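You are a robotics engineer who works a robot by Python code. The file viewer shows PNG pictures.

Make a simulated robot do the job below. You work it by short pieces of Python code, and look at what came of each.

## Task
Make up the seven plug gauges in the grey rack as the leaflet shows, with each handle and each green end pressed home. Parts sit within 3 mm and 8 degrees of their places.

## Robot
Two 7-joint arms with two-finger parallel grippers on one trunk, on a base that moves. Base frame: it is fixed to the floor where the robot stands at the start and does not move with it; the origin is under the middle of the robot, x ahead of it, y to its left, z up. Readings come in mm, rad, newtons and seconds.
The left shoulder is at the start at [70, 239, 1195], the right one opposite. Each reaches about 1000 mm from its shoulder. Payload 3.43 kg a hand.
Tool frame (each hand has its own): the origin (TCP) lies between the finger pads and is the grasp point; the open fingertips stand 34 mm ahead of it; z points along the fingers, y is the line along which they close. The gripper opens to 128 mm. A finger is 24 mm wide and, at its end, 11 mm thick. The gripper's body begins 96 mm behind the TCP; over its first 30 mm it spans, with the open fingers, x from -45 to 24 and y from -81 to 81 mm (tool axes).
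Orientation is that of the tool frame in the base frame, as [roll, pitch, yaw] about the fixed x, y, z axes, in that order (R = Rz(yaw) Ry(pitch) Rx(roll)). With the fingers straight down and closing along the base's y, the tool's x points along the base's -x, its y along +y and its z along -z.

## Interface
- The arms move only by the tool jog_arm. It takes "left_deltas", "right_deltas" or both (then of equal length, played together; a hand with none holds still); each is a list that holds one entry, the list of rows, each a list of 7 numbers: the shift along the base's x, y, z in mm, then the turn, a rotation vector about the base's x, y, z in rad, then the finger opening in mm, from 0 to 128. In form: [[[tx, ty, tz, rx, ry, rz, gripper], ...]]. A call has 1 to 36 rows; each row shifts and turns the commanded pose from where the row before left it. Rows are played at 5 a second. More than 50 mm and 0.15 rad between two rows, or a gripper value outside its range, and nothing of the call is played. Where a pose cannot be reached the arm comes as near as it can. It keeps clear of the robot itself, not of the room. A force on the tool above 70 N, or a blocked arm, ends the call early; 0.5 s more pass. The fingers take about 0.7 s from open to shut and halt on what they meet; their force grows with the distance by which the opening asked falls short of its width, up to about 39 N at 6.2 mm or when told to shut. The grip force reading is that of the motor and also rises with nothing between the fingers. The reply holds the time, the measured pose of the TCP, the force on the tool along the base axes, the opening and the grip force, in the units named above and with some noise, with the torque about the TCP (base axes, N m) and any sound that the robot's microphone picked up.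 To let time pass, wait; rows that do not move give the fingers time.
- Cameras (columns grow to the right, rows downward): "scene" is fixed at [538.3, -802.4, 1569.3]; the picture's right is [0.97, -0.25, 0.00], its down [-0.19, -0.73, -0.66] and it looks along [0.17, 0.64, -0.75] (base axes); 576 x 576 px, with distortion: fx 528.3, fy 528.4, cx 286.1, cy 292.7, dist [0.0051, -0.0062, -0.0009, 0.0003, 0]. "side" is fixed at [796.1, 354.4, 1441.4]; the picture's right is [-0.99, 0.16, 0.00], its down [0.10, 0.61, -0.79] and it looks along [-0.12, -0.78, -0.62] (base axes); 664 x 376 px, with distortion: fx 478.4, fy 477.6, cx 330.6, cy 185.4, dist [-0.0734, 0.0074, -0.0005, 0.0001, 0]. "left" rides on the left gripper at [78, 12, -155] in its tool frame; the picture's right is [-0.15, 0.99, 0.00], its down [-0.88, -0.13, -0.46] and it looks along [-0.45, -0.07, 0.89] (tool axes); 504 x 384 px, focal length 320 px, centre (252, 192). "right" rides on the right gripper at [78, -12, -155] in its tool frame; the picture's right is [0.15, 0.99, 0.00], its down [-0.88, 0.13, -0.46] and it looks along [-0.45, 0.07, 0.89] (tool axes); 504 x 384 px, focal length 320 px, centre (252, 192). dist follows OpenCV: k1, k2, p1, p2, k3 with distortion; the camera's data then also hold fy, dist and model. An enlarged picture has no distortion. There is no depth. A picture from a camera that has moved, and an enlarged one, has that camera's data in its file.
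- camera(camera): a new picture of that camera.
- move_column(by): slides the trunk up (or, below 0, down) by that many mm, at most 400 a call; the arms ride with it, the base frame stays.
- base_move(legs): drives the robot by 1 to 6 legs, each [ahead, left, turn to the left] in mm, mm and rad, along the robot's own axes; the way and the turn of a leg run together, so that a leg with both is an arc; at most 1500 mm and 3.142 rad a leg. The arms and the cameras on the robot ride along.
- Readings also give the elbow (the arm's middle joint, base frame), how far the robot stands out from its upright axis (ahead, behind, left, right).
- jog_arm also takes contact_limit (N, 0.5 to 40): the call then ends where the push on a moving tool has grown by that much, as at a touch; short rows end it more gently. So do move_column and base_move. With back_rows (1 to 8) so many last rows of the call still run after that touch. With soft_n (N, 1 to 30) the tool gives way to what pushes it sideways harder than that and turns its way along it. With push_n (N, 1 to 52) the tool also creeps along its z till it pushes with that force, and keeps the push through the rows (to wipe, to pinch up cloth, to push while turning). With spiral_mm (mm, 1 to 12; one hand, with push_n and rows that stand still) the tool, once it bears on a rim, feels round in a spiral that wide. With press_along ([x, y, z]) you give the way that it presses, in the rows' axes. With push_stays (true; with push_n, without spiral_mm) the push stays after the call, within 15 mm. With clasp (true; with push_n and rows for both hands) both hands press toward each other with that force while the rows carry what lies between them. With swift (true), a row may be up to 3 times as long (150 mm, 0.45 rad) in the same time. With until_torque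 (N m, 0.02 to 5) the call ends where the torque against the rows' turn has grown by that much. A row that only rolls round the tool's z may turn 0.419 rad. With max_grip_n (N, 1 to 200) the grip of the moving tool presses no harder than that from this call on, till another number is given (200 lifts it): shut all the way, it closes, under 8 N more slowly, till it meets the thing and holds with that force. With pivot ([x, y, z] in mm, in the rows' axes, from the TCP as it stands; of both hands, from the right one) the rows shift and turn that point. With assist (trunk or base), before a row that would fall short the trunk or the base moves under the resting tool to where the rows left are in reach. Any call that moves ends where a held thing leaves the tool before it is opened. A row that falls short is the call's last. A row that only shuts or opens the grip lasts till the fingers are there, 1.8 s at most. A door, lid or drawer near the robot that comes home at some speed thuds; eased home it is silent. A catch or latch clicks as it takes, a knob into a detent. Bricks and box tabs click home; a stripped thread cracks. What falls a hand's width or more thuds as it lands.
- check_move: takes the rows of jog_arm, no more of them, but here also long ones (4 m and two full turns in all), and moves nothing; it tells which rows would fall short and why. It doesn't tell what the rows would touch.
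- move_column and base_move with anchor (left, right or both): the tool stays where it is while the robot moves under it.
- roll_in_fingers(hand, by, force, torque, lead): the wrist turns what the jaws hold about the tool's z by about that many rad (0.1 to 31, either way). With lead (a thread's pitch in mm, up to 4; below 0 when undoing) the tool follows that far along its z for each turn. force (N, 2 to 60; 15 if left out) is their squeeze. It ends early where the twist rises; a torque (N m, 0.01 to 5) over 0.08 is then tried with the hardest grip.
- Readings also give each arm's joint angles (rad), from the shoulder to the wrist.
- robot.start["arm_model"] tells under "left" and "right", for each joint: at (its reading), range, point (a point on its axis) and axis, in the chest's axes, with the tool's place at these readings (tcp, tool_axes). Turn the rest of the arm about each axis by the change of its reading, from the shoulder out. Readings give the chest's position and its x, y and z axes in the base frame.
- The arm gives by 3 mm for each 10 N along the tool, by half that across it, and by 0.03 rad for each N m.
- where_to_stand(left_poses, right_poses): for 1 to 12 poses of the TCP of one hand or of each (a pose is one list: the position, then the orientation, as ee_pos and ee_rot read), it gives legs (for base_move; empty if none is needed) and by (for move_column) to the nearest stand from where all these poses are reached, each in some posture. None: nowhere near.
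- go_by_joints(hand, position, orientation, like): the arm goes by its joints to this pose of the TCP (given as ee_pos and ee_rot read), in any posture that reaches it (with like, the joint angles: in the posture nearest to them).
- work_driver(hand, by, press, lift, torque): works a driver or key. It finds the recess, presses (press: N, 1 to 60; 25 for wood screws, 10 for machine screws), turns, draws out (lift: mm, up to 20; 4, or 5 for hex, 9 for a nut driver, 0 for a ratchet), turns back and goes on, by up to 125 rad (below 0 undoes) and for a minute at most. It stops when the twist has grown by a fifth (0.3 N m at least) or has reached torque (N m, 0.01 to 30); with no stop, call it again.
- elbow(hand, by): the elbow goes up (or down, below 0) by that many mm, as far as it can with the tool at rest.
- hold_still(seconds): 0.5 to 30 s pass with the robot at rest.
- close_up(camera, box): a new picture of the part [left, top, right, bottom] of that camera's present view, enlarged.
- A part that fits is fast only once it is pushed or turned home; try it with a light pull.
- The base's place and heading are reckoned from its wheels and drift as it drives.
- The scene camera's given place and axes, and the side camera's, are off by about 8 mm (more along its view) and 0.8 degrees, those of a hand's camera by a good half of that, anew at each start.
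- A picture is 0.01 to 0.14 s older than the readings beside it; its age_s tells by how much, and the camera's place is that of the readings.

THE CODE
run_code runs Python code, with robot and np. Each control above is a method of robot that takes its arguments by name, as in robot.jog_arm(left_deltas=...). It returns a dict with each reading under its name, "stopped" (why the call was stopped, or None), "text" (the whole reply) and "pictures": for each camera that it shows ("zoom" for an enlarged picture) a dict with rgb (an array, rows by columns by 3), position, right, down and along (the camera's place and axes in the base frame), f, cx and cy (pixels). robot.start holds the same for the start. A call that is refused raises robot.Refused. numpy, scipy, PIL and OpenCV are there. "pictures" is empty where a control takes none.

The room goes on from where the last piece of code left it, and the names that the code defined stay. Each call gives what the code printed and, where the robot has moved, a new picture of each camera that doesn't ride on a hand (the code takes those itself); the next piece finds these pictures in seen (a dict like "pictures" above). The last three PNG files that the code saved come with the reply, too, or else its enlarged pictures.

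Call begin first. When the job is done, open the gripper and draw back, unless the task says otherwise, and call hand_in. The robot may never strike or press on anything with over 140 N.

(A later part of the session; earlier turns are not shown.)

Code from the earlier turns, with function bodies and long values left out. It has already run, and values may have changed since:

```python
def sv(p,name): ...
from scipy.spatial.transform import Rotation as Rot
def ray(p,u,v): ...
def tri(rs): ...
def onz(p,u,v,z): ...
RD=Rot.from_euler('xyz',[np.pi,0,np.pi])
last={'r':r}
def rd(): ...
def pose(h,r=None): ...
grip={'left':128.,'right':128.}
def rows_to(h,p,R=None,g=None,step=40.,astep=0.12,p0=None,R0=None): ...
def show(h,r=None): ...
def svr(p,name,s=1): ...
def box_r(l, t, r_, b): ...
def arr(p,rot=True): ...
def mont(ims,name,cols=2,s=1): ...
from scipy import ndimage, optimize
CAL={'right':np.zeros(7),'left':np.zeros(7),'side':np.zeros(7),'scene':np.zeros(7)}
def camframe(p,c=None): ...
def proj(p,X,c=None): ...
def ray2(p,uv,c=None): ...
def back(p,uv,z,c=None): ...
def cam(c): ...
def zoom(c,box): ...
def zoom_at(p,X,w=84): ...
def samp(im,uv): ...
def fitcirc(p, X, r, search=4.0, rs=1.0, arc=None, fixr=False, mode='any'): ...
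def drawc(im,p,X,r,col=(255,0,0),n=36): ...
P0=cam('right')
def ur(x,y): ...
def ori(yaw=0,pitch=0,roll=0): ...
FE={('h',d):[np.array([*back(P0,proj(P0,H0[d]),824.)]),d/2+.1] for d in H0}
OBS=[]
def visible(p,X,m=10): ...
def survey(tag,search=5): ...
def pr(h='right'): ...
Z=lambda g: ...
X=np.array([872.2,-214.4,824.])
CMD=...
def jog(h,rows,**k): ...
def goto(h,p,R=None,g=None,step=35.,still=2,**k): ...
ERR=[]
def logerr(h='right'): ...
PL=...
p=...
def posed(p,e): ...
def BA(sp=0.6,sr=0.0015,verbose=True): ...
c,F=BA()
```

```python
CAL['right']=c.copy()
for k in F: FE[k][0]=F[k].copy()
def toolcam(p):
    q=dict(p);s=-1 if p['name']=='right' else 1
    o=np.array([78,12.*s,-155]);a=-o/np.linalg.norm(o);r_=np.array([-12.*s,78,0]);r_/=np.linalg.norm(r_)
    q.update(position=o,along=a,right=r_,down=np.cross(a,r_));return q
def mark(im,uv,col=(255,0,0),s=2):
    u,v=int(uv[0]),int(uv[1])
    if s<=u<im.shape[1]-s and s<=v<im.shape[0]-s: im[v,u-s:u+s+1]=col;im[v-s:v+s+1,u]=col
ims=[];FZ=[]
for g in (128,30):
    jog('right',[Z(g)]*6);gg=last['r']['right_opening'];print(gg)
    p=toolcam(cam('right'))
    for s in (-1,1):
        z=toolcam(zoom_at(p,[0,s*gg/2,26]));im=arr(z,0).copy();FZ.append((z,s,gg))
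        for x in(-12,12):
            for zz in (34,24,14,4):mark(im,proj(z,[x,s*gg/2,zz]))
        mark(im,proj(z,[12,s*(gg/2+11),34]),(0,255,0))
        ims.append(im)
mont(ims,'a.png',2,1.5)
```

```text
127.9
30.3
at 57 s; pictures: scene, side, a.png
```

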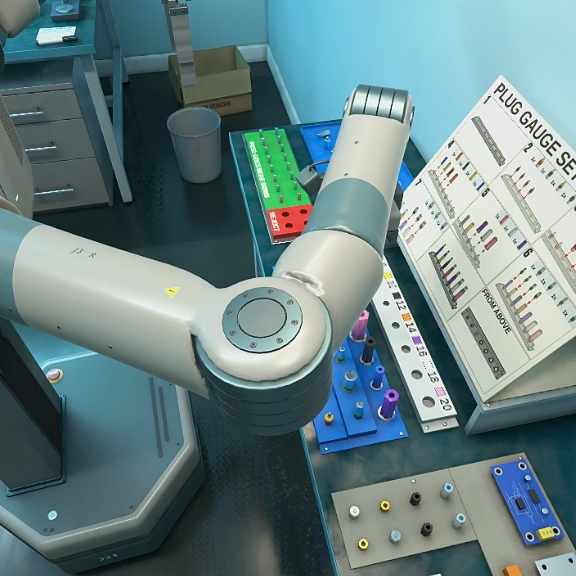

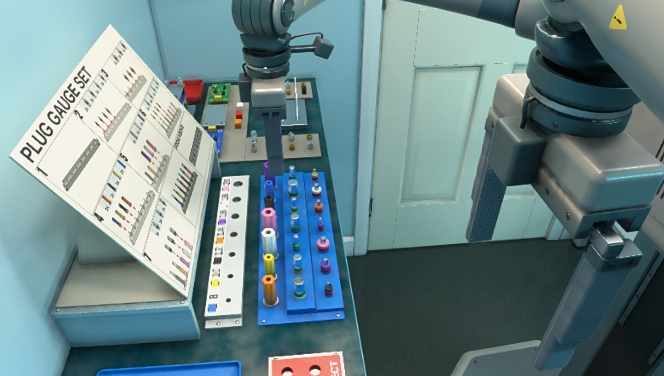

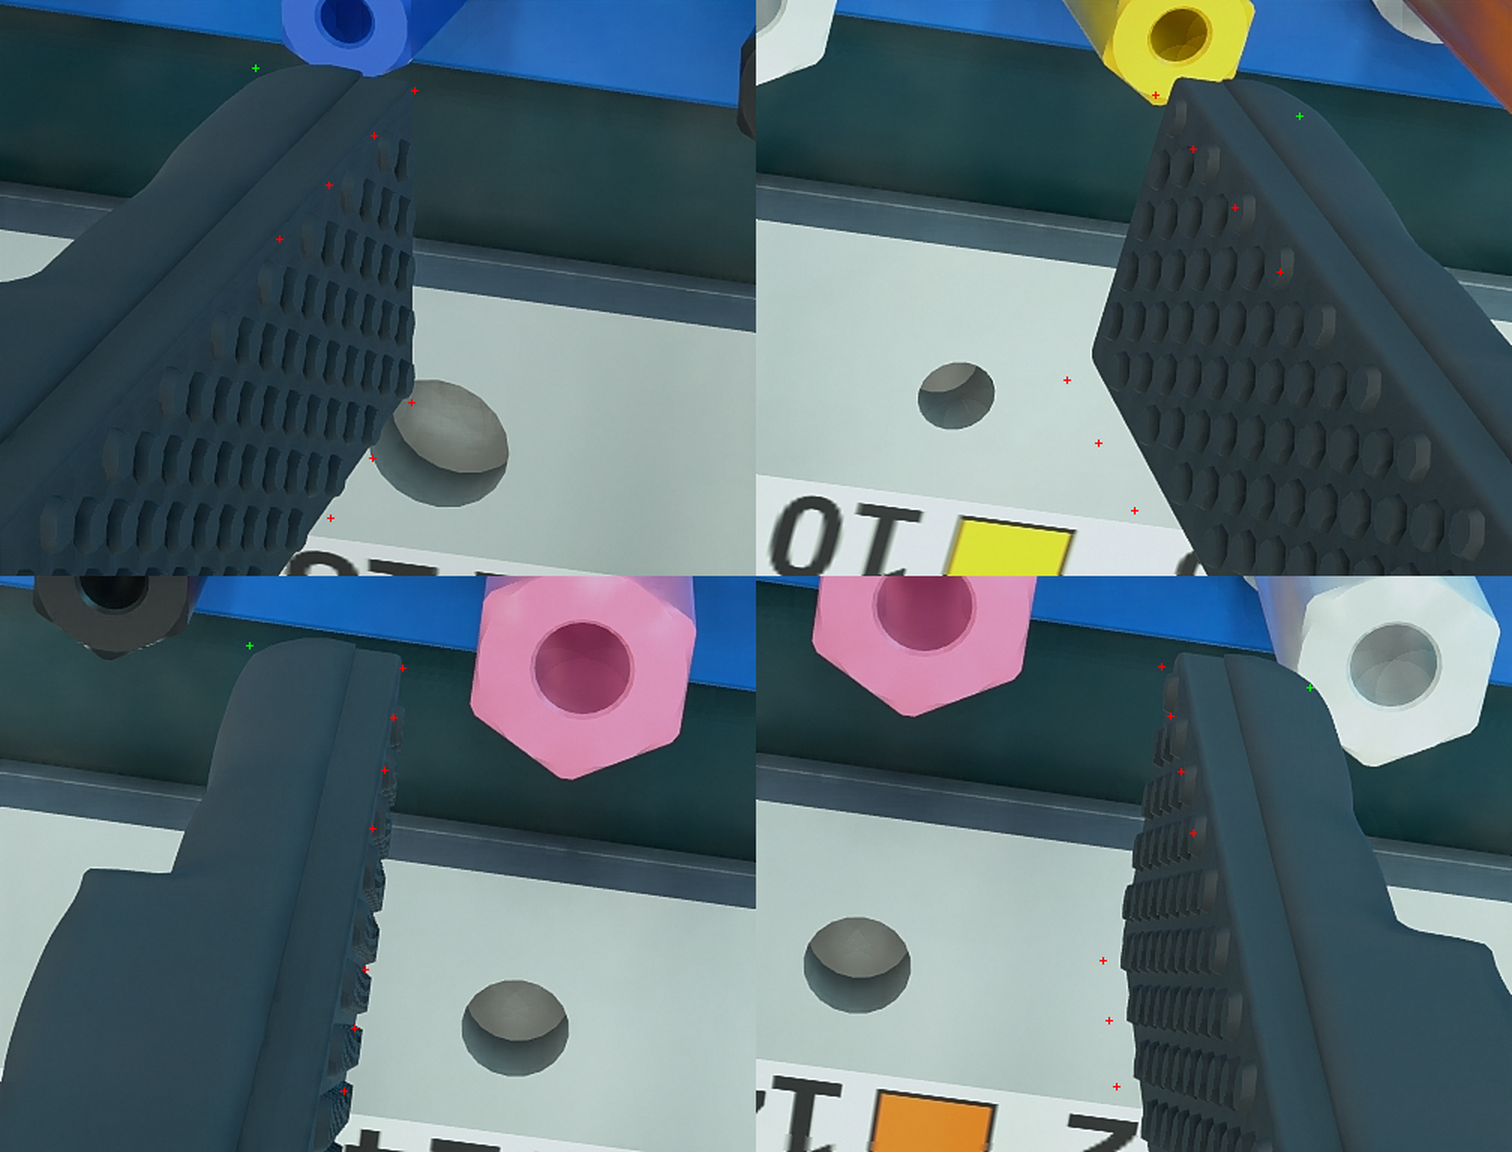

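```python
FOBS=[(0,12,(413,80)),(1,12,(421,78)),(1,-12,(336,355)),(2,12,(403,79)),(3,12,(422,77))]
def BA(sp=0.6,sr=0.0012,verbose=True):
    keys=sorted({o['k'] for o in OBS});tags=sorted({o['tag'] for o in OBS})
    ref={}
    for o in OBS: ref.setdefault(o['tag'],o['p'])
    def unpack(x): return np.r_[x[:6],0],x[6:6+3*len(keys)].reshape(-1,3),x[6+3*len(keys):-1].reshape(-1,6)
    def f(x):
        c,F,E=unpack(x);res=[]
        PP={t:posed(ref[t],E[i]) for i,t in enumerate(tags)}
        for o in OBS:
            q=dict(PP[o['tag']]);q.update(f=o['p']['f'],cx=o['p']['cx'],cy=o['p']['cy'])
            res+=list((proj(q,F[keys.index(o['k'])],c)-o['uv'])/0.3)
        res+=list((E[:,:3]/sp).ravel())+list((E[:,3:]/sr).ravel())+list(c[:3]/0.01)+list(c[3:6]/5)
        for i,xx,uv in FOBS:
            z,s,gg=FZ[i];res+=list((proj(z,[xx,s*(gg/2+x[-1]),34],c)-np.array(uv)/1.5)/2.5)
        res.append((np.linalg.norm(F[keys.index(('h',8))]-F[keys.index(('h',20))])-312)/0.3)
        res.append((F[keys.index(('h',8))][2]-F[keys.index(('h',20))][2])/0.1)
        return np.array(res)
    x0=np.r_[np.zeros(6),np.array([FE[k][0] for k in keys]).ravel(),np.zeros(6*len(tags)),0.8]
    s=optimize.least_squares(f,x0,loss='soft_l1',f_scale=2,x_scale='jac')
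    c,F,E=unpack(s.x);sd=np.sqrt(np.diag(np.linalg.inv(s.jac.T@s.jac)))
    if verbose:
        print('rms px',np.sqrt(np.mean(s.fun[:2*len(OBS)]**2))*.3,'cal',c[:3]*1000,c[3:6],'sd',sd[:3]*1000,sd[3:6],'b',s.x[-1],s.fun[-12:])
        for i,k in enumerate(keys):print(k,F[i],sd[6+3*i:9+3*i],round(np.mean([o['r']*(o['p']['position'][2]+7-F[i][2])/(o['p']['position'][2]-o['z']) for o in OBS if o['k']==k]),2))
    return c,dict(zip(keys,F))
c,F=BA();CAL['right']=c.copy()
for k in F: FE[k][0]=F[k].copy()
jog('right',[Z(128)]*5)
goto('right',[700,-300,930],ori(-3.46,25));print(logerr())
P1=cam('right');svr(P1,'a.png',2)
svr(zoom('right',[170,40,338,168]),'b.png',2)
```

```text
rms px 0.11063557993858782 cal [-5.64  4.03  3.72] [ 0.81  1.26 -8.36] sd [1.47 1.36 1.56] [0.31 0.35 0.8 ] b 0.6790965061328317 [ 0.1  -0.88 -0.08  0.43 -1.23  2.92 -0.03 -0.61  0.72 -0.24  0.1   0.1 ]
('h', 8) [ 882.99 -160.11  817.35] [0.54 0.43 0.83] 4.19
('h', 10) [ 879.69 -212.05  817.33] [0.51 0.4  0.84] 5.19
('h', 12) [ 876.36 -263.99  817.36] [0.48 0.37 0.82] 6.17
('h', 14) [ 873.05 -315.91  817.34] [0.47 0.36 0.82] 7.17
('h', 16) [ 869.75 -367.8   817.32] [0.47 0.37 0.83] 8.16
('h', 18) [ 866.5  -419.72  817.19] [0.51 0.4  0.85] 9.17
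('h', 20) [ 863.1  -471.5   817.34] [0.53 0.42 0.83] 10.16
('t', 8) [ 797.39 -415.21  855.87] [0.45 0.33 0.79] 2.86
('t', 10) [ 810.71 -207.75  857.68] [0.46 0.33 0.8 ] 3.14
('t', 12) [ 800.73 -363.43  859.43] [0.43 0.31 0.8 ] 3.72
('t', 14) [ 814.   -155.8   861.74] [0.5  0.38 0.81] 3.93
('t', 16) [ 794.17 -467.23  863.65] [0.5  0.39 0.81] 4.37
('t', 18) [ 807.41 -259.67  865.6 ] [0.43 0.3  0.78] 4.75
('t', 20) [ 804.1  -311.63  867.67] [0.41 0.29 0.77] 5.13
[-2.1   0.8   0.   -1.54 -1.58 -1.88]
at 61 s; pictures: scene, side, a.png, b.png
```

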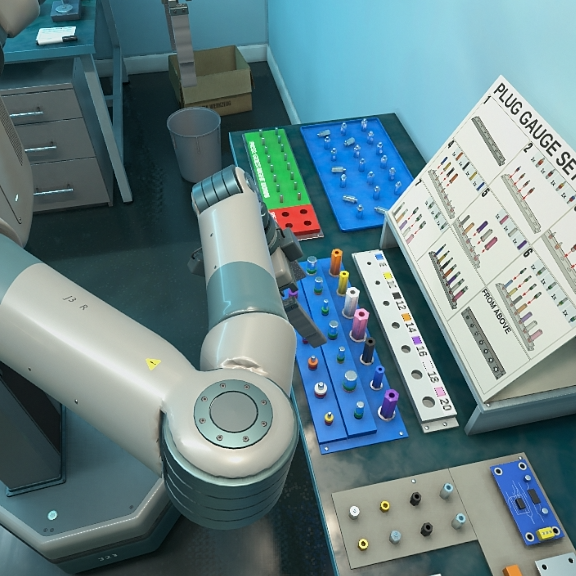

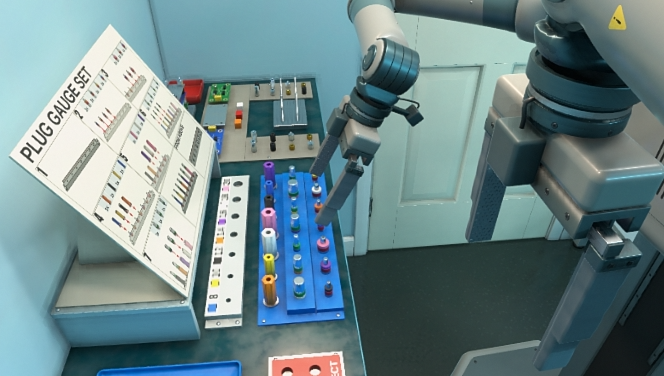

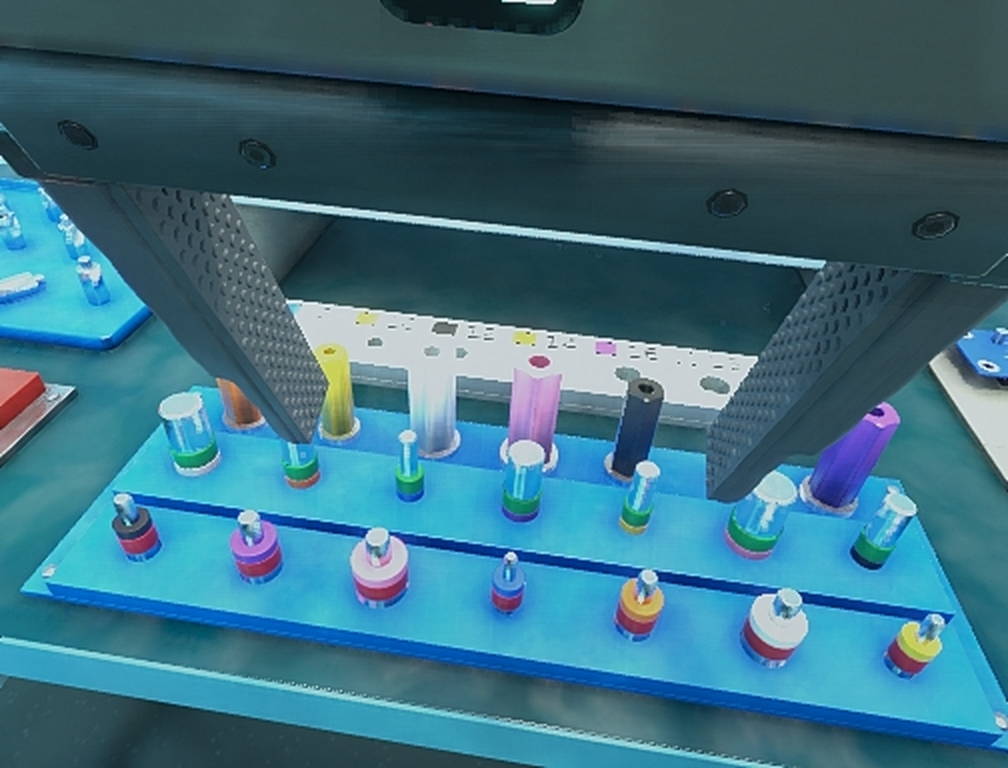

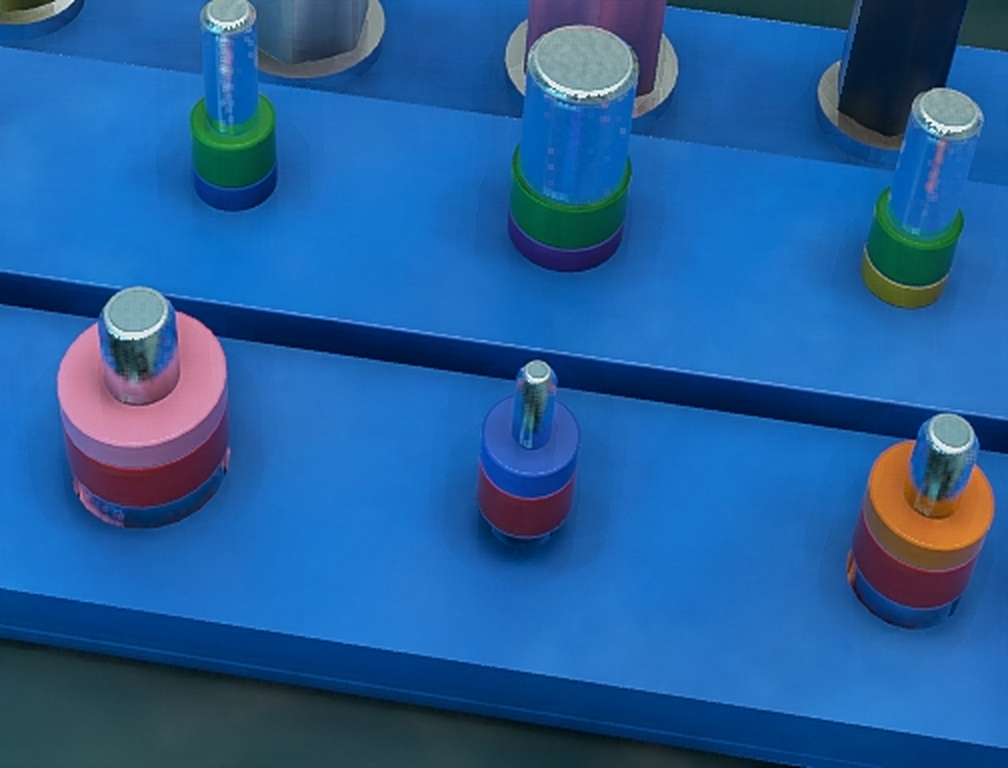

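```python
RO=[12,16,20,8,14,18,10];GO=[18,14,8,16,10,20,12];HO=[14,10,18,20,12,8,16]
a0=[(262,563),(345,582),(428,600),(513,619),(603,638),(695,658),(787,679)]
a1=[(131,522),(254,542),(378,556),(508,574),(641,597),(778,621),(918,638)]
for d,a,b in zip(RO,a0,a1):
    X,e=tri([ray2(P0,ur(*a)),ray2(P1,ur(*b))]);print('r',d,X,np.round(e,2));FE[('r',d)]=[X,max(d/2+1.2,6.2)]
a0=[(281,477),(362,495),(445,513),(530,529),(619,548),(710,567),(801,588)]
a1=[(180,404),None,(407,437),(526,452),(647,469),(776,486),(900,504)]
for d,a,b in zip(GO,a0,a1):
    if b: X,e=tri([ray2(P0,ur(*a)),ray2(P1,ur(*b))])
    else: X=back(P0,ur(*a),850.)
    print('g',d,X,np.round(e,2));FE[('g',d)]=[X,d/2-1]
ims=[]
for k in [('r',8),('r',14),('r',20),('g',8),('g',16),('g',10)]:
    X,r_=FE[k];z=zoom_at(P1,X);o=fitcirc(z,X,r_,search=2,rs=1);print(k,o);ims.append(drawc(arr(z,0).copy(),z,o[0],o[1])[::-1,::-1])
mont(ims,'a.png',3)
```

```text
r 12 [ 718.17 -149.17  830.26] [0.42 0.42]
r 16 [ 714.48 -201.91  829.88] [0.25 0.25]
r 20 [ 710.97 -253.73  833.33] [0.1 0.1]
r 8 [ 707.5  -305.1   834.61] [0.51 0.51]
r 14 [ 705.09 -357.41  831.48] [0.17 0.17]
r 18 [ 702.37 -410.47  828.46] [0.05 0.05]
r 10 [ 698.45 -460.42  832.06] [0.06 0.06]
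g 18 [ 765.58 -153.79  854.82] [0.06 0.06]
g 14 [ 762.97 -204.11  850.  ] [0.06 0.06]
g 8 [ 758.04 -256.91  854.5 ] [0.16 0.16]
g 16 [ 755.81 -308.34  854.25] [0.59 0.59]
g 10 [ 752.19 -360.17  854.29] [0.24 0.24]
g 20 [ 748.38 -412.42  855.19] [0.92 0.92]
g 12 [ 744.05 -461.96  855.66] [0.42 0.42]
('r', 8) (array([ 706.14, -306.12,  834.61]), 6.168160130174759, 0.09517633884449284, 0.7666666666666667)
('r', 14) (array([ 705.27, -358.18,  831.48]), 8.056080012344463, 0.038693301109297806, 0.8888888888888888)
('r', 20) (array([ 710.51, -254.51,  833.33]), 10.979909848199673, 0.04354094011117304, 0.8888888888888888)
('g', 8) (array([ 758.9 , -257.42,  854.5 ]), 3.225090966859761, 0.09158190365464658, 0.7666666666666667)
('g', 16) (array([ 755.88, -309.14,  854.25]), 7.180417933479396, 0.08487761783067338, 0.7111111111111111)
('g', 10) (array([ 752.54, -361.01,  854.29]), 4.1529937084286646, 0.06311822948053347, 0.8222222222222222)
at 61 s; pictures: a.png
```

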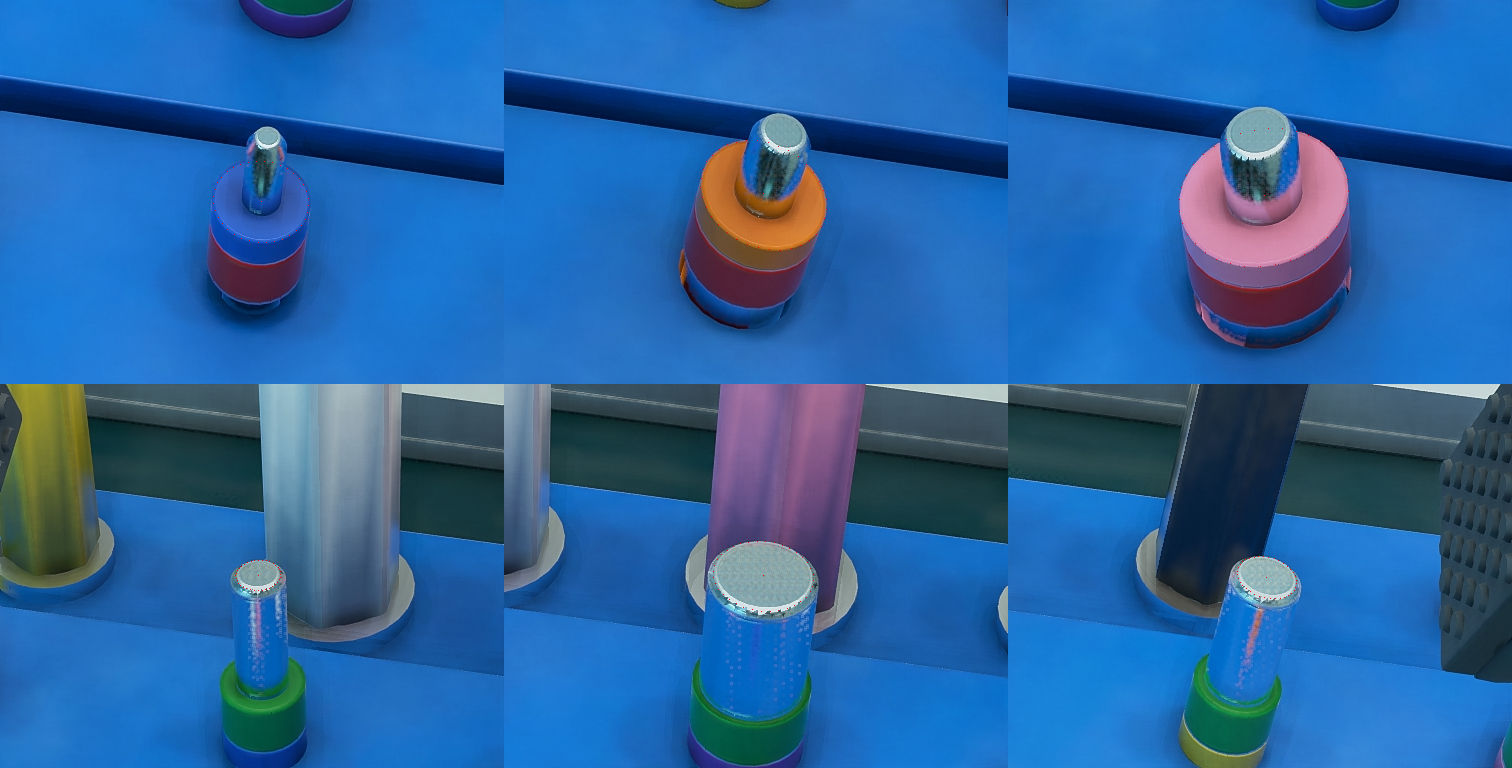

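```python
for d in RO: FE[('r',d)][0][2]=832.5;FE[('r',d)][1]=max(6.0,d/2+1)
for d in GO: FE[('g',d)][0][2]=854.5;FE[('g',d)][1]=d/2-.85
def survey(tag,search=3,verbose=False):
    p=cam('right');n=[]
    for k,(X,r) in FE.items():
        if not visible(p,X,12):continue
        z=zoom_at(p,X)
        if k[0] in 'ht':
            o=fitcirc(z,X,r,search=search,rs=.3,mode='dark');ok=o[3]>0.85 and o[2]<0.07
        else:
            o=fitcirc(z,X,r,search=search,rs=.3);ok=o[3]>0.7 and o[2]<0.1
        if ok:
            OBS.append(dict(tag=tag,k=k,p={a:b for a,b in z.items() if a!='rgb'},uv=proj(z,o[0]),r=o[1],z=X[2],pose=pose('right')));n.append(k[0]+str(k[1]))
    print(tag,n);return p
for k in F: FE[k][1]={'h':k[1]/2+.17,'t':{8:2.8,10:3.1,12:3.6,14:3.9,16:4.35,18:4.75,20:5.13}[k[1]]}[k[0]]
survey(10)
for i,(tp,o) in enumerate([([730,-215,950],ori(-3.5)),([720,-400,950],ori(-3.5)),([740,-310,990],ori(-3.5,0))]):
    goto('right',tp,o);print(logerr());p=survey(11+i)
c,F=BA();CAL['right']=c.copy()
svr(p,'a.png')
```

```text
10 ['h10', 'h14', 't18', 't20', 't12', 'r12', 'r16', 'r20', 'r14', 'r18', 'r10', 'g18', 'g8', 'g10', 'g12']
[ 0.9  -0.9  -0.3  -0.22  3.02 -3.51]
11 ['h12', 'h14', 't10', 't18', 't14', 't8', 'r12', 'r16', 'r20', 'r8', 'r14', 'r18', 'g18', 'g14', 'g8', 'g10']
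[ 1.1  -0.7  -3.2   2.9   4.83 -1.51]
12 ['h18', 'h20', 't20', 't12', 't16', 't8', 'r16', 'r20', 'r8', 'r14', 'r18', 'r10', 'g14', 'g10', 'g20', 'g12']
[ 2.4  -1.2  -0.3   1.84  3.89 -1.51]
13 ['h10', 'h12', 'h14', 'h16', 'h18', 't18', 't20', 'r12', 'r16', 'r20', 'r8', 'r14', 'r18', 'r10', 'g18', 'g16', 'g10', 'g12']
code18:22: RuntimeWarning: invalid value encountered in sqrt
  c,F,E=unpack(s.x);sd=np.sqrt(np.diag(np.linalg.inv(s.jac.T@s.jac)))
rms px 0.5460516156954115 cal [-5.2   4.4   3.21] [ 0.75  1.34 -8.21] sd [1.36 1.1  1.26] [0.26 0.33 0.72] b 0.6543789452510115 [ 0.04 -1.03 -0.06  0.58 -1.26  3.11  0.03 -0.63  0.67 -0.2   0.19  0.09]
('g', 8) [ 759.39 -256.81  853.78] [0.39 0.25 0.69] 3.31
('g', 10) [ 752.89 -360.5   853.78] [0.38 0.25 0.69] 4.37
('g', 12) [ 746.22 -464.09  854.23] [0.43 0.3  0.7 ] 5.18
('g', 14) [ 762.53 -204.89  854.34] [0.41 0.27 0.7 ] 6.11
('g', 16) [ 822.66 -302.16  643.94] [11922174.76  1103184.03 37676942.86] 13.04
('g', 18) [ 765.56 -153.16  854.54] [0.44 0.3  0.71] 8.29
('g', 20) [ 823.71 -416.16  676.87] [nan nan nan] 15.75
('h', 8) [ 882.83 -160.1   817.19] [0.48 0.37 0.72] 4.2
('h', 10) [ 879.68 -211.99  816.95] [0.46 0.33 0.74] 5.24
('h', 12) [ 876.26 -263.99  817.22] [0.43 0.32 0.72] 6.21
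('h', 14) [ 872.93 -315.9   817.33] [0.43 0.31 0.72] 7.17
('h', 16) [ 869.7  -367.8   817.22] [0.43 0.32 0.73] 8.19
('h', 18) [ 866.46 -419.69  817.15] [0.45 0.34 0.72] 9.24
('h', 20) [ 863.17 -471.53  817.18] [0.47 0.36 0.72] 10.2
('r', 8) [ 708.23 -305.67  831.81] [0.39 0.26 0.7 ] 6.25
('r', 10) [ 698.49 -461.27  831.84] [0.44 0.31 0.71] 6.68
('r', 12) [ 718.09 -149.76  831.94] [0.45 0.31 0.71] 7.1
('r', 14) [ 704.98 -357.53  831.82] [0.39 0.27 0.7 ] 8.23
('r', 16) [ 714.73 -201.89  832.  ] [0.42 0.28 0.7 ] 9.08
('r', 18) [ 701.74 -409.42  831.79] [0.41 0.28 0.7 ] 10.29
('r', 20) [ 711.46 -253.74  831.89] [0.4  0.26 0.7 ] 11.32
('t', 8) [ 797.44 -415.31  855.66] [0.41 0.28 0.69] 2.86
('t', 10) [ 810.56 -207.82  857.61] [0.41 0.28 0.7 ] 3.16
('t', 12) [ 800.67 -363.48  859.52] [0.38 0.26 0.69] 3.71
('t', 14) [ 813.83 -155.87  861.64] [0.44 0.31 0.71] 3.95
('t', 16) [ 794.21 -467.24  863.62] [0.44 0.31 0.7 ] 4.4
('t', 18) [ 807.31 -259.74  865.54] [0.38 0.26 0.69] 4.8
('t', 20) [ 804.05 -311.67  867.53] [0.37 0.25 0.68] 5.18
at 66 s; pictures: scene, side, a.png
```

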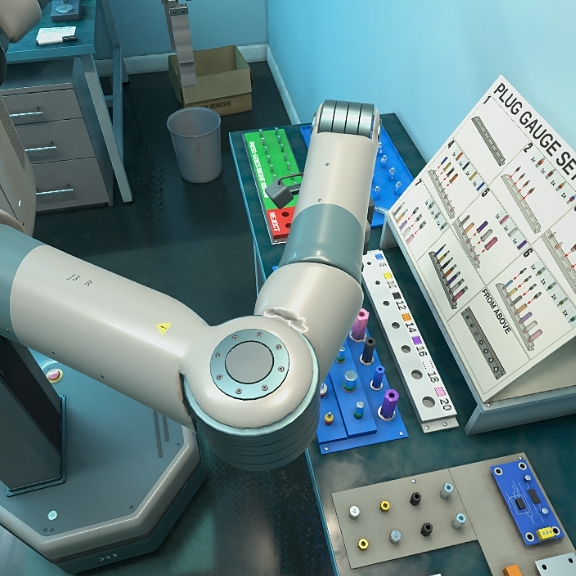

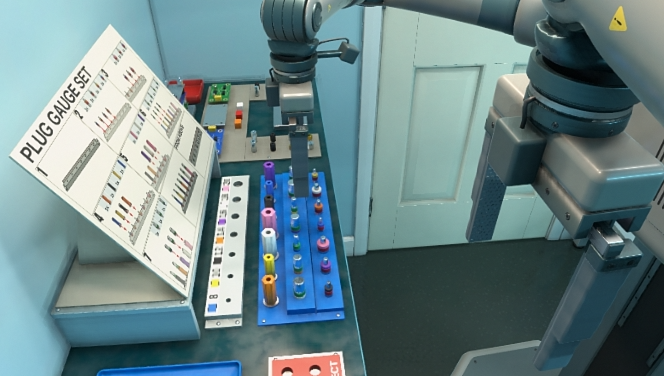

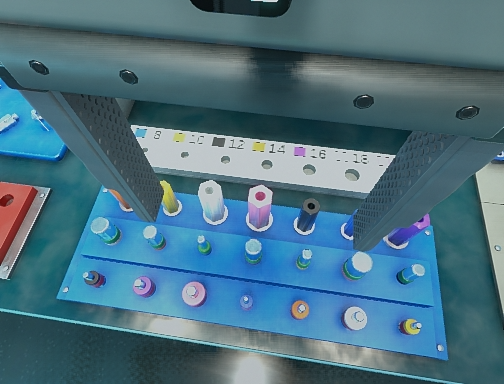

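```python
SZ=[8,10,12,14,16,18,20]
def linefit(kind,order,skip=()):
    j=np.array([i for i,d in enumerate(order) if d not in skip]);P=np.array([F[(kind,order[i])] for i in j])
    A=np.c_[np.ones(len(j)),j];q=np.linalg.lstsq(A,P,rcond=None)[0];print(kind,q[0],q[1],np.degrees(np.arctan2(q[1,0],q[1,1]))+180,np.abs(A@q-P)[:,:2].max(0))
    return {d:q[0]+q[1]*i for i,d in enumerate(order)}
LH=linefit('h',SZ);LR=linefit('r',RO);LG=linefit('g',GO,(16,20));LT=linefit('t',HO)
ZR=817.2
MAP={}
BORE={8:2.86,10:3.14,12:3.7,14:3.94,16:4.39,18:4.78,20:5.16}
COL={8:6.2,10:6.6,12:7.1,14:8.15,16:9.1,18:10.2,20:11.2}
for d in SZ:
    MAP[('h',d)]=[np.r_[LH[d][:2],ZR],d/2+.19,'dark']
    MAP[('r',d)]=[np.r_[F[('r',d)][:2],831.85],COL[d],'any']
    MAP[('g',d)]=[np.r_[LG[d][:2],854.2],d/2-.8,'any']
    MAP[('t',d)]=[F[('t',d)].copy(),BORE[d],'dark']
YAW=-3.62;RW=ori(YAW)
def atpose(p,P,R):
    q=toolcam(p)
    q['position']=P+R.apply(q['position'])
    for k in('right','down','along'):q[k]=R.apply(q[k])
    return q
def hidden(Xt,g,held=0):
    o=np.array([78,-12,-163.]);s=np.linspace(0,1,120)[:,None];Q=o+s*(Xt-o)
    ay=np.abs(Q[:,1]);lo=(g/2-.5) if not held else -1
    th=np.where(Q[:,2]>6,12,22)
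    return bool(np.any((np.abs(Q[:,0])<13.5)&(ay>lo)&(ay<g/2+th)&(Q[:,2]<35)&(Q[:,2]>-100)) or np.any((Q[:,2]<-94)&(Q[:,0]<26)))
BASEP={}
def localize(nmax=6,held=0,search=2.5,verbose=True,prior=None,skip=(),draw=None):
    h='right';P,R=prior or CMD[h]
    if h not in BASEP:BASEP[h]=cam(h)
    p=atpose(BASEP[h],P,R);g=last['r']['right_opening'];C=[]
    for k,(X,r,m) in MAP.items():
        if k in skip:continue
        u,v=proj(p,X)
        if not(35<u<470 and 28<v<250):continue
        if any(hidden(R.inv().apply(X+np.array(e)*r-P),g,held) for e in([1,0,0],[-1,0,0],[0,1,0],[0,-1,0])):continue
        C.append((np.linalg.norm(X[:2]-P[:2])+{'h':0,'t':0,'r':15,'g':40}.get(k[0],10),k))
    C.sort();ob=[];ims=[]
    for _,k in C[:nmax+4]:
        X,r,m=MAP[k];z=atpose(zoom_at(p,X),P,R);o=fitcirc(z,X,r,search=search,rs=.2,mode=m)
        good=o[3]>(0.85 if m=='dark' else 0.72) and o[2]<0.09 and abs(o[1]-r)<0.3
        if good: ob.append((k,z,proj(z,o[0]),X,0.5 if k[0] in'ht' else 1.0))
        if draw: ims.append(drawc(arr(z,0).copy(),z,o[0],o[1],(255,0,0) if good else (255,255,0))[::-1,::-1])
        if len(ob)>=nmax:break
    def f(e):
        P2=P+e[:3];R2=Rot.from_rotvec(e[3:]/1000)*R
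        return np.r_[np.concatenate([(proj(atpose(z,P2,R2),X)-uv)/s for k,z,uv,X,s in ob]) if ob else [],e[:3]/2.,e[3:]/4.]
    s=optimize.least_squares(f,np.zeros(6),loss='soft_l1',f_scale=2);e=s.x
    P2=P+e[:3];R2=Rot.from_rotvec(e[3:]/1000)*R
    if verbose:print('loc',[k[0]+str(k[1]) for k,*_ in ob],'P',P2,'tilt',(R2*RW.inv()).as_rotvec()*1000,'off cmd',P2-CMD[h][0],'res',np.round(np.abs(s.fun[:-6]).max(),1) if ob else None)
    if draw and ims:mont(ims,draw,3,.6)
    LOC[:]=[P2,R2,len(ob)]
    return P2,R2
LOC=[None,None,0]
X=MAP[('r',8)][0]
goto('right',[X[0],X[1],900],RW,g=26,still=4);print(logerr())
localize(draw='a.png');svr(cam('right'),'b.png',2)
```

```text
h [ 882.86 -160.12  817.14] [ -3.28 -51.91   0.01] 3.620237223183892 [0.11 0.06]
r [ 718.02 -149.89  831.95] [ -3.26 -51.91  -0.03] 3.5925876959294385 [0.06 0.13]
g [ 765.72 -153.13  854.28] [ -3.23 -51.83  -0.06] 3.5670179704927705 [0.16 0.07]
t [ 813.84 -155.93  862.02] [ -3.28 -51.89  -0.14] 3.6132469580192037 [0.07 0.08]
[ 0.77 -2.43 -0.2  -0.34  4.03  0.59]
loc ['r14', 'r20', 'r16', 'g14', 'r12'] P [ 708.51 -308.47  900.88] tilt [-1.16 -3.88 -5.86] off cmd [ 0.28 -2.8   0.88] res 1.6
at 68 s; pictures: scene, side, a.png, b.png
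```

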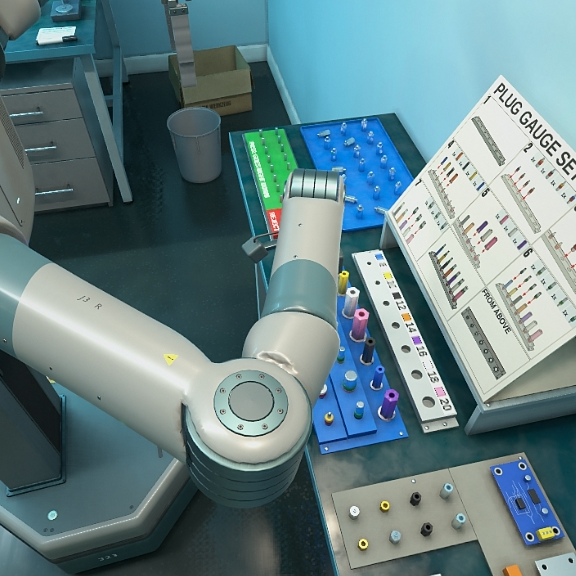

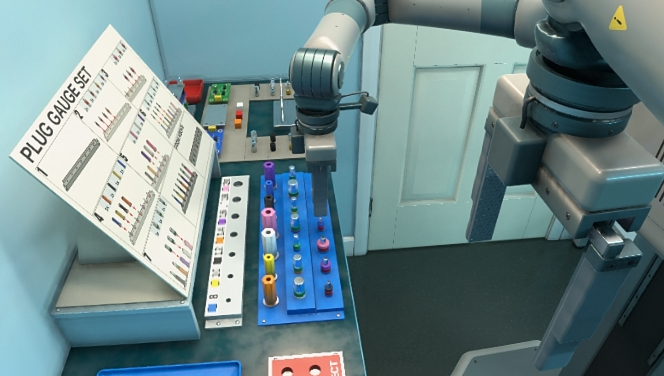

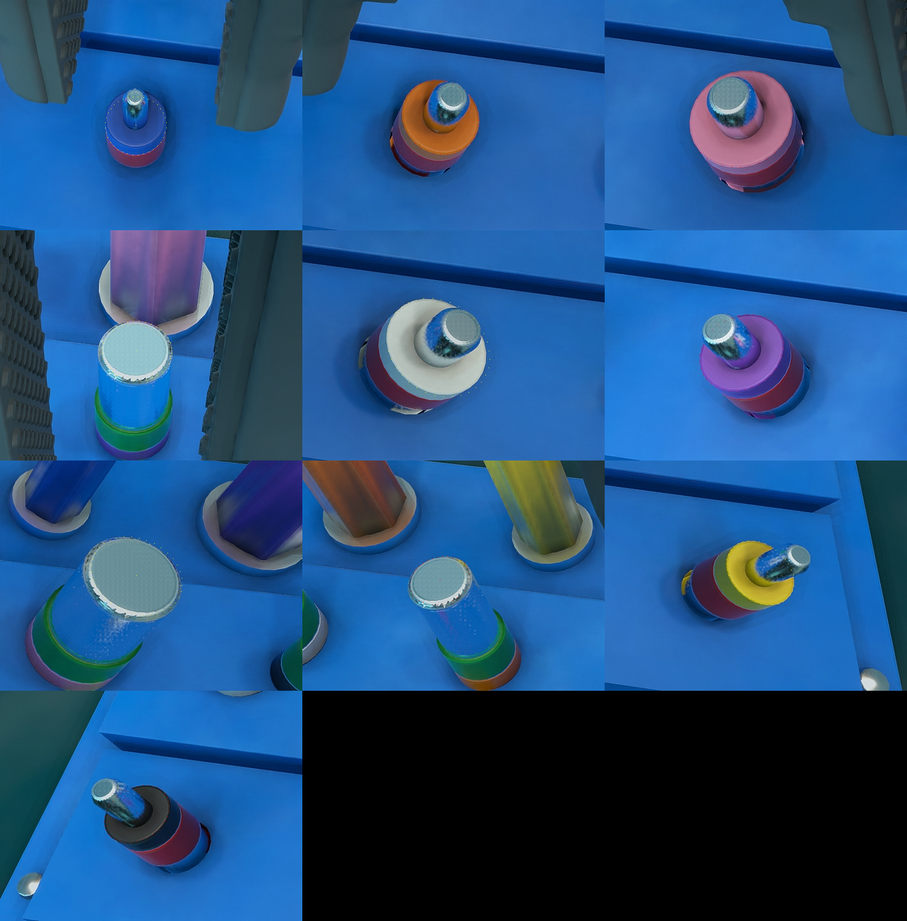

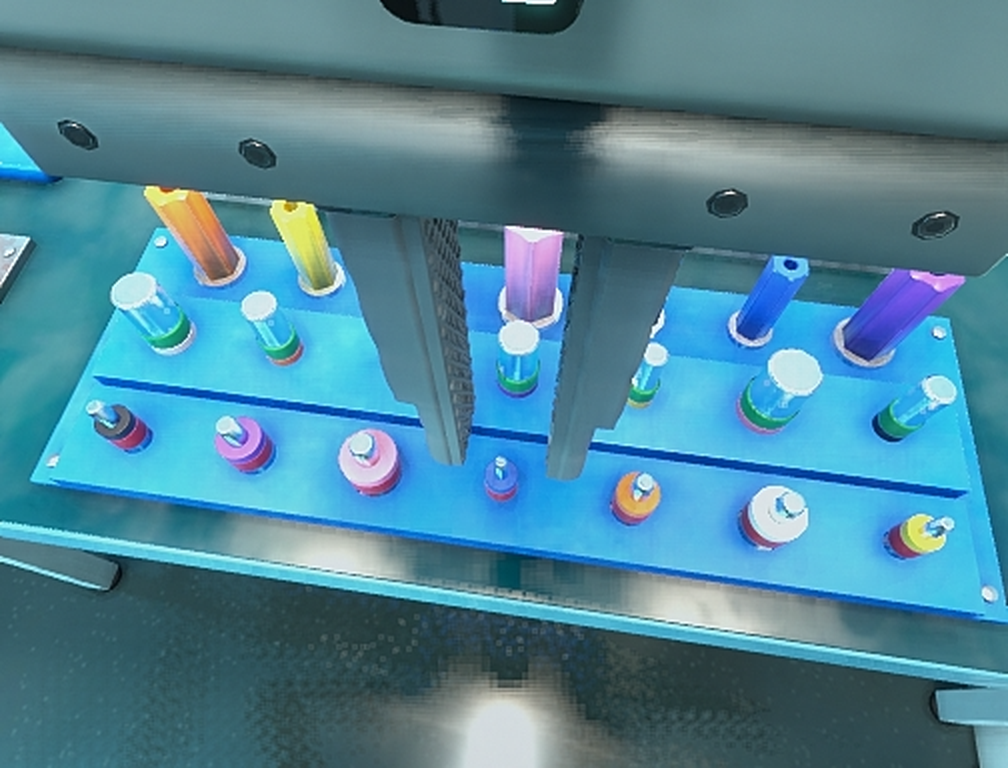

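```python
def localize(nmax=7,held=0,search=3.5,verbose=True,prior=None,skip=(),draw=None):
    h='right'
    if prior is None:
        a,Ra=pose(h)
        if np.linalg.norm(a-CMD[h][0])>6: P,R=a,Ra
        else: P=.7*a+.3*CMD[h][0];R=Rot.from_rotvec(.6*(Ra*CMD[h][1].inv()).as_rotvec())*CMD[h][1]
    else:P,R=prior
    p=atpose(BASEP[h],P,R);g=last['r']['right_opening'];C=[]
    for k,(X,r,m) in MAP.items():
        if k in skip:continue
        u,v=proj(p,X)
        if not(35<u<470 and 28<v<250):continue
        if any(hidden(R.inv().apply(X+np.array(e)*r-P),g,held) for e in([1,0,0],[-1,0,0],[0,1,0],[0,-1,0])):continue
        C.append((np.linalg.norm(X[:2]-P[:2])+{'h':0,'t':0,'r':15,'g':30}.get(k[0],10),k))
    C.sort();ZS=[(k,zoom_at(p,MAP[k][0])) for _,k in C[:nmax]]
    P2,R2=P,R
    for it,se in enumerate((search,0.8)):
        ob=[];ims=[]
        for k,z0 in ZS:
            X,r,m=MAP[k];z=atpose(z0,P2,R2);o=fitcirc(z,X,r,search=se,rs=.15,mode=m)
            good=o[3]>(0.85 if m=='dark' else 0.72) and o[2]<0.09 and abs(o[1]-r)<0.3
            if good: ob.append((k,z,proj(z,o[0]),X,0.5 if k[0] in'ht' else 1.0))
            if draw and it: ims.append(drawc(arr(z,0).copy(),z,o[0],o[1],(255,0,0) if good else (255,255,0))[::-1,::-1])
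        def f(e):
            P2=P+e[:3];R2=Rot.from_rotvec(e[3:]/1000)*R
            return np.r_[np.concatenate([(proj(atpose(z,P2,R2),X)-uv)/s for k,z,uv,X,s in ob]) if ob else [],e[:3]/1.5,e[3:]/2.5]
        s=optimize.least_squares(f,np.zeros(6),loss='soft_l1',f_scale=2);e=s.x
        P2=P+e[:3];R2=Rot.from_rotvec(e[3:]/1000)*R
    if verbose:print('loc',' '.join(k[0]+str(k[1]) for k,*_ in ob),'/',len(ZS),'P',P2,'tilt',np.round((R2*RW.inv()).as_rotvec()*1000,1),'offcmd',P2-CMD[h][0],'res',np.round(np.abs(s.fun[:-6]).max(),1) if ob else None)
    if draw and ims:mont(ims,draw,3,.6)
    LOC[:]=[P2,R2,len(ob)]
    return P2,R2
P,R=localize();P,R=localize(nmax=10)
def height(p,uv,axis_xy,r):
    # height at which the ray through uv meets the near side of a vertical cylinder
    o,d=ray2(p,uv);a=o[:2]-np.array(axis_xy[:2]);A=d[:2]@d[:2];B=2*a@d[:2];C=a@a-r*r;D=max(B*B-4*A*C,0)
    return float((o+d*(-B-np.sqrt(D))/(2*A))[2])
def profile(z,X,r,zs):
    o=camframe(z)[0];e=o[:2]-X[:2];e/=np.linalg.norm(e)
    Q=np.array([[*(X[:2]+e*r),h] for h in zs]);return samp(np.asarray(z['rgb'],float),proj(z,Q))
p=atpose(BASEP['right'],P,R)
X,r_,_=MAP[('r',14)];z=atpose(zoom_at(p,X),P,R)
zs=np.arange(833,808,-.5)
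print(np.c_[zs,profile(z,X,r_,zs)].astype(float).round(1).tolist())
for h in (843,844,845,846,847): print(h,fitcirc(z,[X[0],X[1],h],2.8,search=2,rs=.5))
```

```text
loc r8 r14 r20 g16 r18 r16 g20 / 7 P [ 708.86 -308.5   900.98] tilt [-1.4  1.7 -6. ] offcmd [ 0.63 -2.83  0.98] res 1.2
loc r8 r14 r20 g16 r18 r16 g20 r10 r12 / 10 P [ 708.86 -308.51  900.95] tilt [-1.1  1.5 -6.4] offcmd [ 0.63 -2.84  0.95] res 1.2
[[833.0, 171.3, 99.0, 32.5], [832.5, 156.5, 97.9, 45.5], [832.0, 114.0, 76.7, 50.0], [831.5, 108.8, 81.5, 68.2], [831.0, 107.0, 81.0, 70.4], [830.5, 107.4, 81.0, 71.0], [830.0, 106.9, 81.4, 71.5], [829.5, 106.2, 82.4, 71.6], [829.0, 105.0, 82.2, 72.2], [828.5, 104.2, 84.8, 82.1], [828.0, 111.0, 85.2, 99.7], [827.5, 119.5, 68.8, 89.7], [827.0, 100.2, 44.3, 66.0], [826.5, 88.3, 44.9, 71.4], [826.0, 84.5, 45.0, 74.6], [825.5, 84.2, 43.5, 74.9], [825.0, 83.8, 42.8, 75.5], [824.5, 82.6, 42.4, 76.2], [824.0, 82.3, 42.3, 76.3], [823.5, 81.7, 42.7, 76.7], [823.0, 81.1, 42.1, 76.1], [822.5, 80.7, 41.8, 75.9], [822.0, 78.9, 41.0, 76.0], [821.5, 78.7, 40.8, 76.9], [821.0, 77.3, 40.4, 76.7], [820.5, 74.4, 39.5, 75.1], [820.0, 70.5, 40.3, 77.2], [819.5, 61.8, 44.3, 90.0], [819.0, 62.7, 63.0, 118.3], [818.5, 35.9, 50.1, 105.8], [818.0, 24.3, 43.7, 95.3], [817.5, 22.4, 39.1, 85.8], [817.0, 27.2, 31.0, 68.2], [816.5, 32.3, 17.3, 40.4], [816.0, 36.4, 7.7, 17.8], [815.5, 35.6, 4.9, 10.8], [815.0, 27.9, 10.7, 26.6], [814.5, 38.7, 51.1, 85.6], [814.0, 29.7, 64.3, 111.4], [813.5, 22.7, 63.6, 113.0], [813.0, 22.3, 64.4, 114.3], [812.5, 23.0, 65.6, 116.6], [812.0, 22.2, 66.0, 117.7], [811.5, 23.2, 67.3, 119.9], [811.0, 23.4, 68.2, 121.6], [810.5, 24.1, 69.4, 124.1], [810.0, 24.2, 70.6, 126.9], [809.5, 24.5, 72.3, 129.8], [809.0, 24.5, 74.5, 133.0], [808.5, 26.3, 78.0, 138.2]]
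843 (array([ 705.71, -357.8 ,  843.  ]), 2.960421078342188, 0.05114320810726314, 0.8444444444444444)
844 (array([ 705.35, -357.61,  844.  ]), 2.9418106947533675, 0.05102929727974104, 0.8666666666666667)
845 (array([ 705.01, -357.4 ,  845.  ]), 2.9328873737986347, 0.05090531556292355, 0.8222222222222222)
846 (array([ 704.65, -357.2 ,  846.  ]), 2.920864738254037, 0.05754197539227057, 0.8333333333333334)
847 (array([ 704.3 , -357.01,  847.  ]), 2.904694777845855, 0.04947454918122185, 0.8444444444444444)
at 68 s; pictures: 364_zoom.png, 365_zoom.png, 366_zoom.png
```

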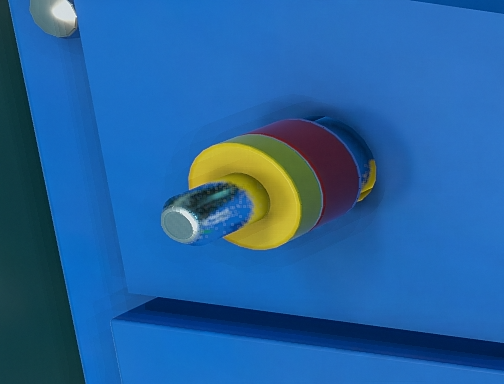

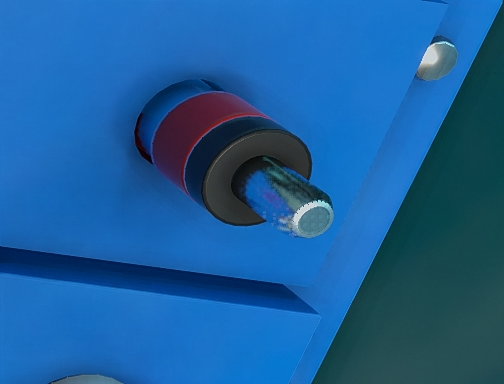

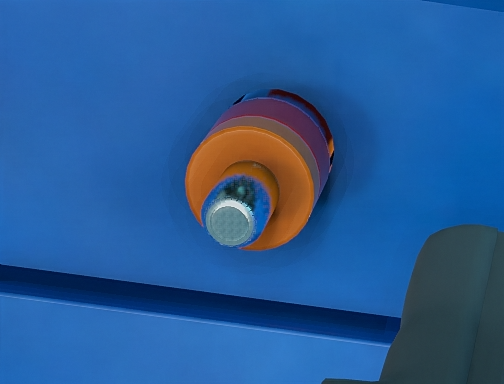

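```python
def rel(d,rv=(0,0,0),g=None,step=35.,still=2,**k):
    h='right';return goto(h,CMD[h][0]+np.array(d,float),Rot.from_rotvec(np.array(rv,float))*CMD[h][1],g=g,step=step,still=still,**k)
def servo(T,held=0,tol=0.3,tolz=0.6,n=4,rot=True,fresh=True,pt=np.zeros(3),**k):
    # brings the tool-frame point pt to T
    T=np.array(T,float)
    for i in range(n):
        if fresh or i: localize(held=held,**k)
        P,R,m=LOC
        if m<2: print('FEW FEATURES');return False
        rv=(RW*R.inv()).as_rotvec()
        dorot=rot and i==0 and np.abs(rv).max()>0.004
        e=T-P-(RW if dorot else R).apply(pt)
        if np.linalg.norm(e[:2])<tol and abs(e[2])<tolz and not dorot: return True
        if i==n-1: print('left',e);return np.linalg.norm(e[:2])<2*tol
        rel(e*(1 if i<2 else .8),rv if dorot else (0,0,0))
X=MAP[('r',8)][0]
print(servo([X[0],X[1],890],tol=.6,tolz=2))
rel([0,0,855.5-LOC[0][2]],step=12,contact_limit=6);show('right')
print(servo([X[0],X[1],855.5],rot=False))
p=atpose(BASEP['right'],*LOC[:2]);svr(zoom_at(p,X,120),'a.png',1.5)
```

```text
loc r8 r14 r20 g16 r18 r16 g20 / 7 P [ 708.86 -308.5   900.98] tilt [-1.4  1.7 -6. ] offcmd [ 0.63 -2.83  0.98] res 1.2
loc r8 r14 g16 r16 r18 g14 g20 / 7 P [ 708.93 -304.96  890.36] tilt [-1.1  1.9 -6. ] offcmd [ 1.33 -2.11  1.34] res 0.9
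loc r8 r14 g16 r16 r18 g14 g20 / 7 P [ 708.54 -305.63  889.26] tilt [-0.4  0.4 -5.7] offcmd [ 1.64 -2.07  0.6 ] res 1.0
True
right pos [ 707.8 -304.7  853.8] rot [-3.141, -0.006, 3.079] F [-0.4  1.1 -0.2] M [ 0.01 -0.04  0.02] open 25.7 gf 0.2
loc r14 r16 r18 / 4 P [ 708.36 -303.95  855.68] tilt [ 0.6  2.9 -5.1] offcmd [ 1.46 -0.39  0.78] res 0.7
loc r8 r14 r16 r18 / 4 P [ 707.73 -305.59  854.72] tilt [-0.8  1.7 -5.6] offcmd [ 0.95 -0.31  0.01] res 1.6
loc r8 r14 r16 r18 / 4 P [ 708.62 -305.81  855.76] tilt [-0.9  2.9 -5.9] offcmd [ 1.35 -0.46  0.27] res 1.7
loc r8 r14 r18 r16 / 4 P [ 708.39 -306.66  855.89] tilt [-1.   1.7 -5.8] offcmd [ 1.43 -1.42  0.6 ] res 1.7
left [-0.16  0.99 -0.39]
False
at 73 s; pictures: scene, side, a.png
```

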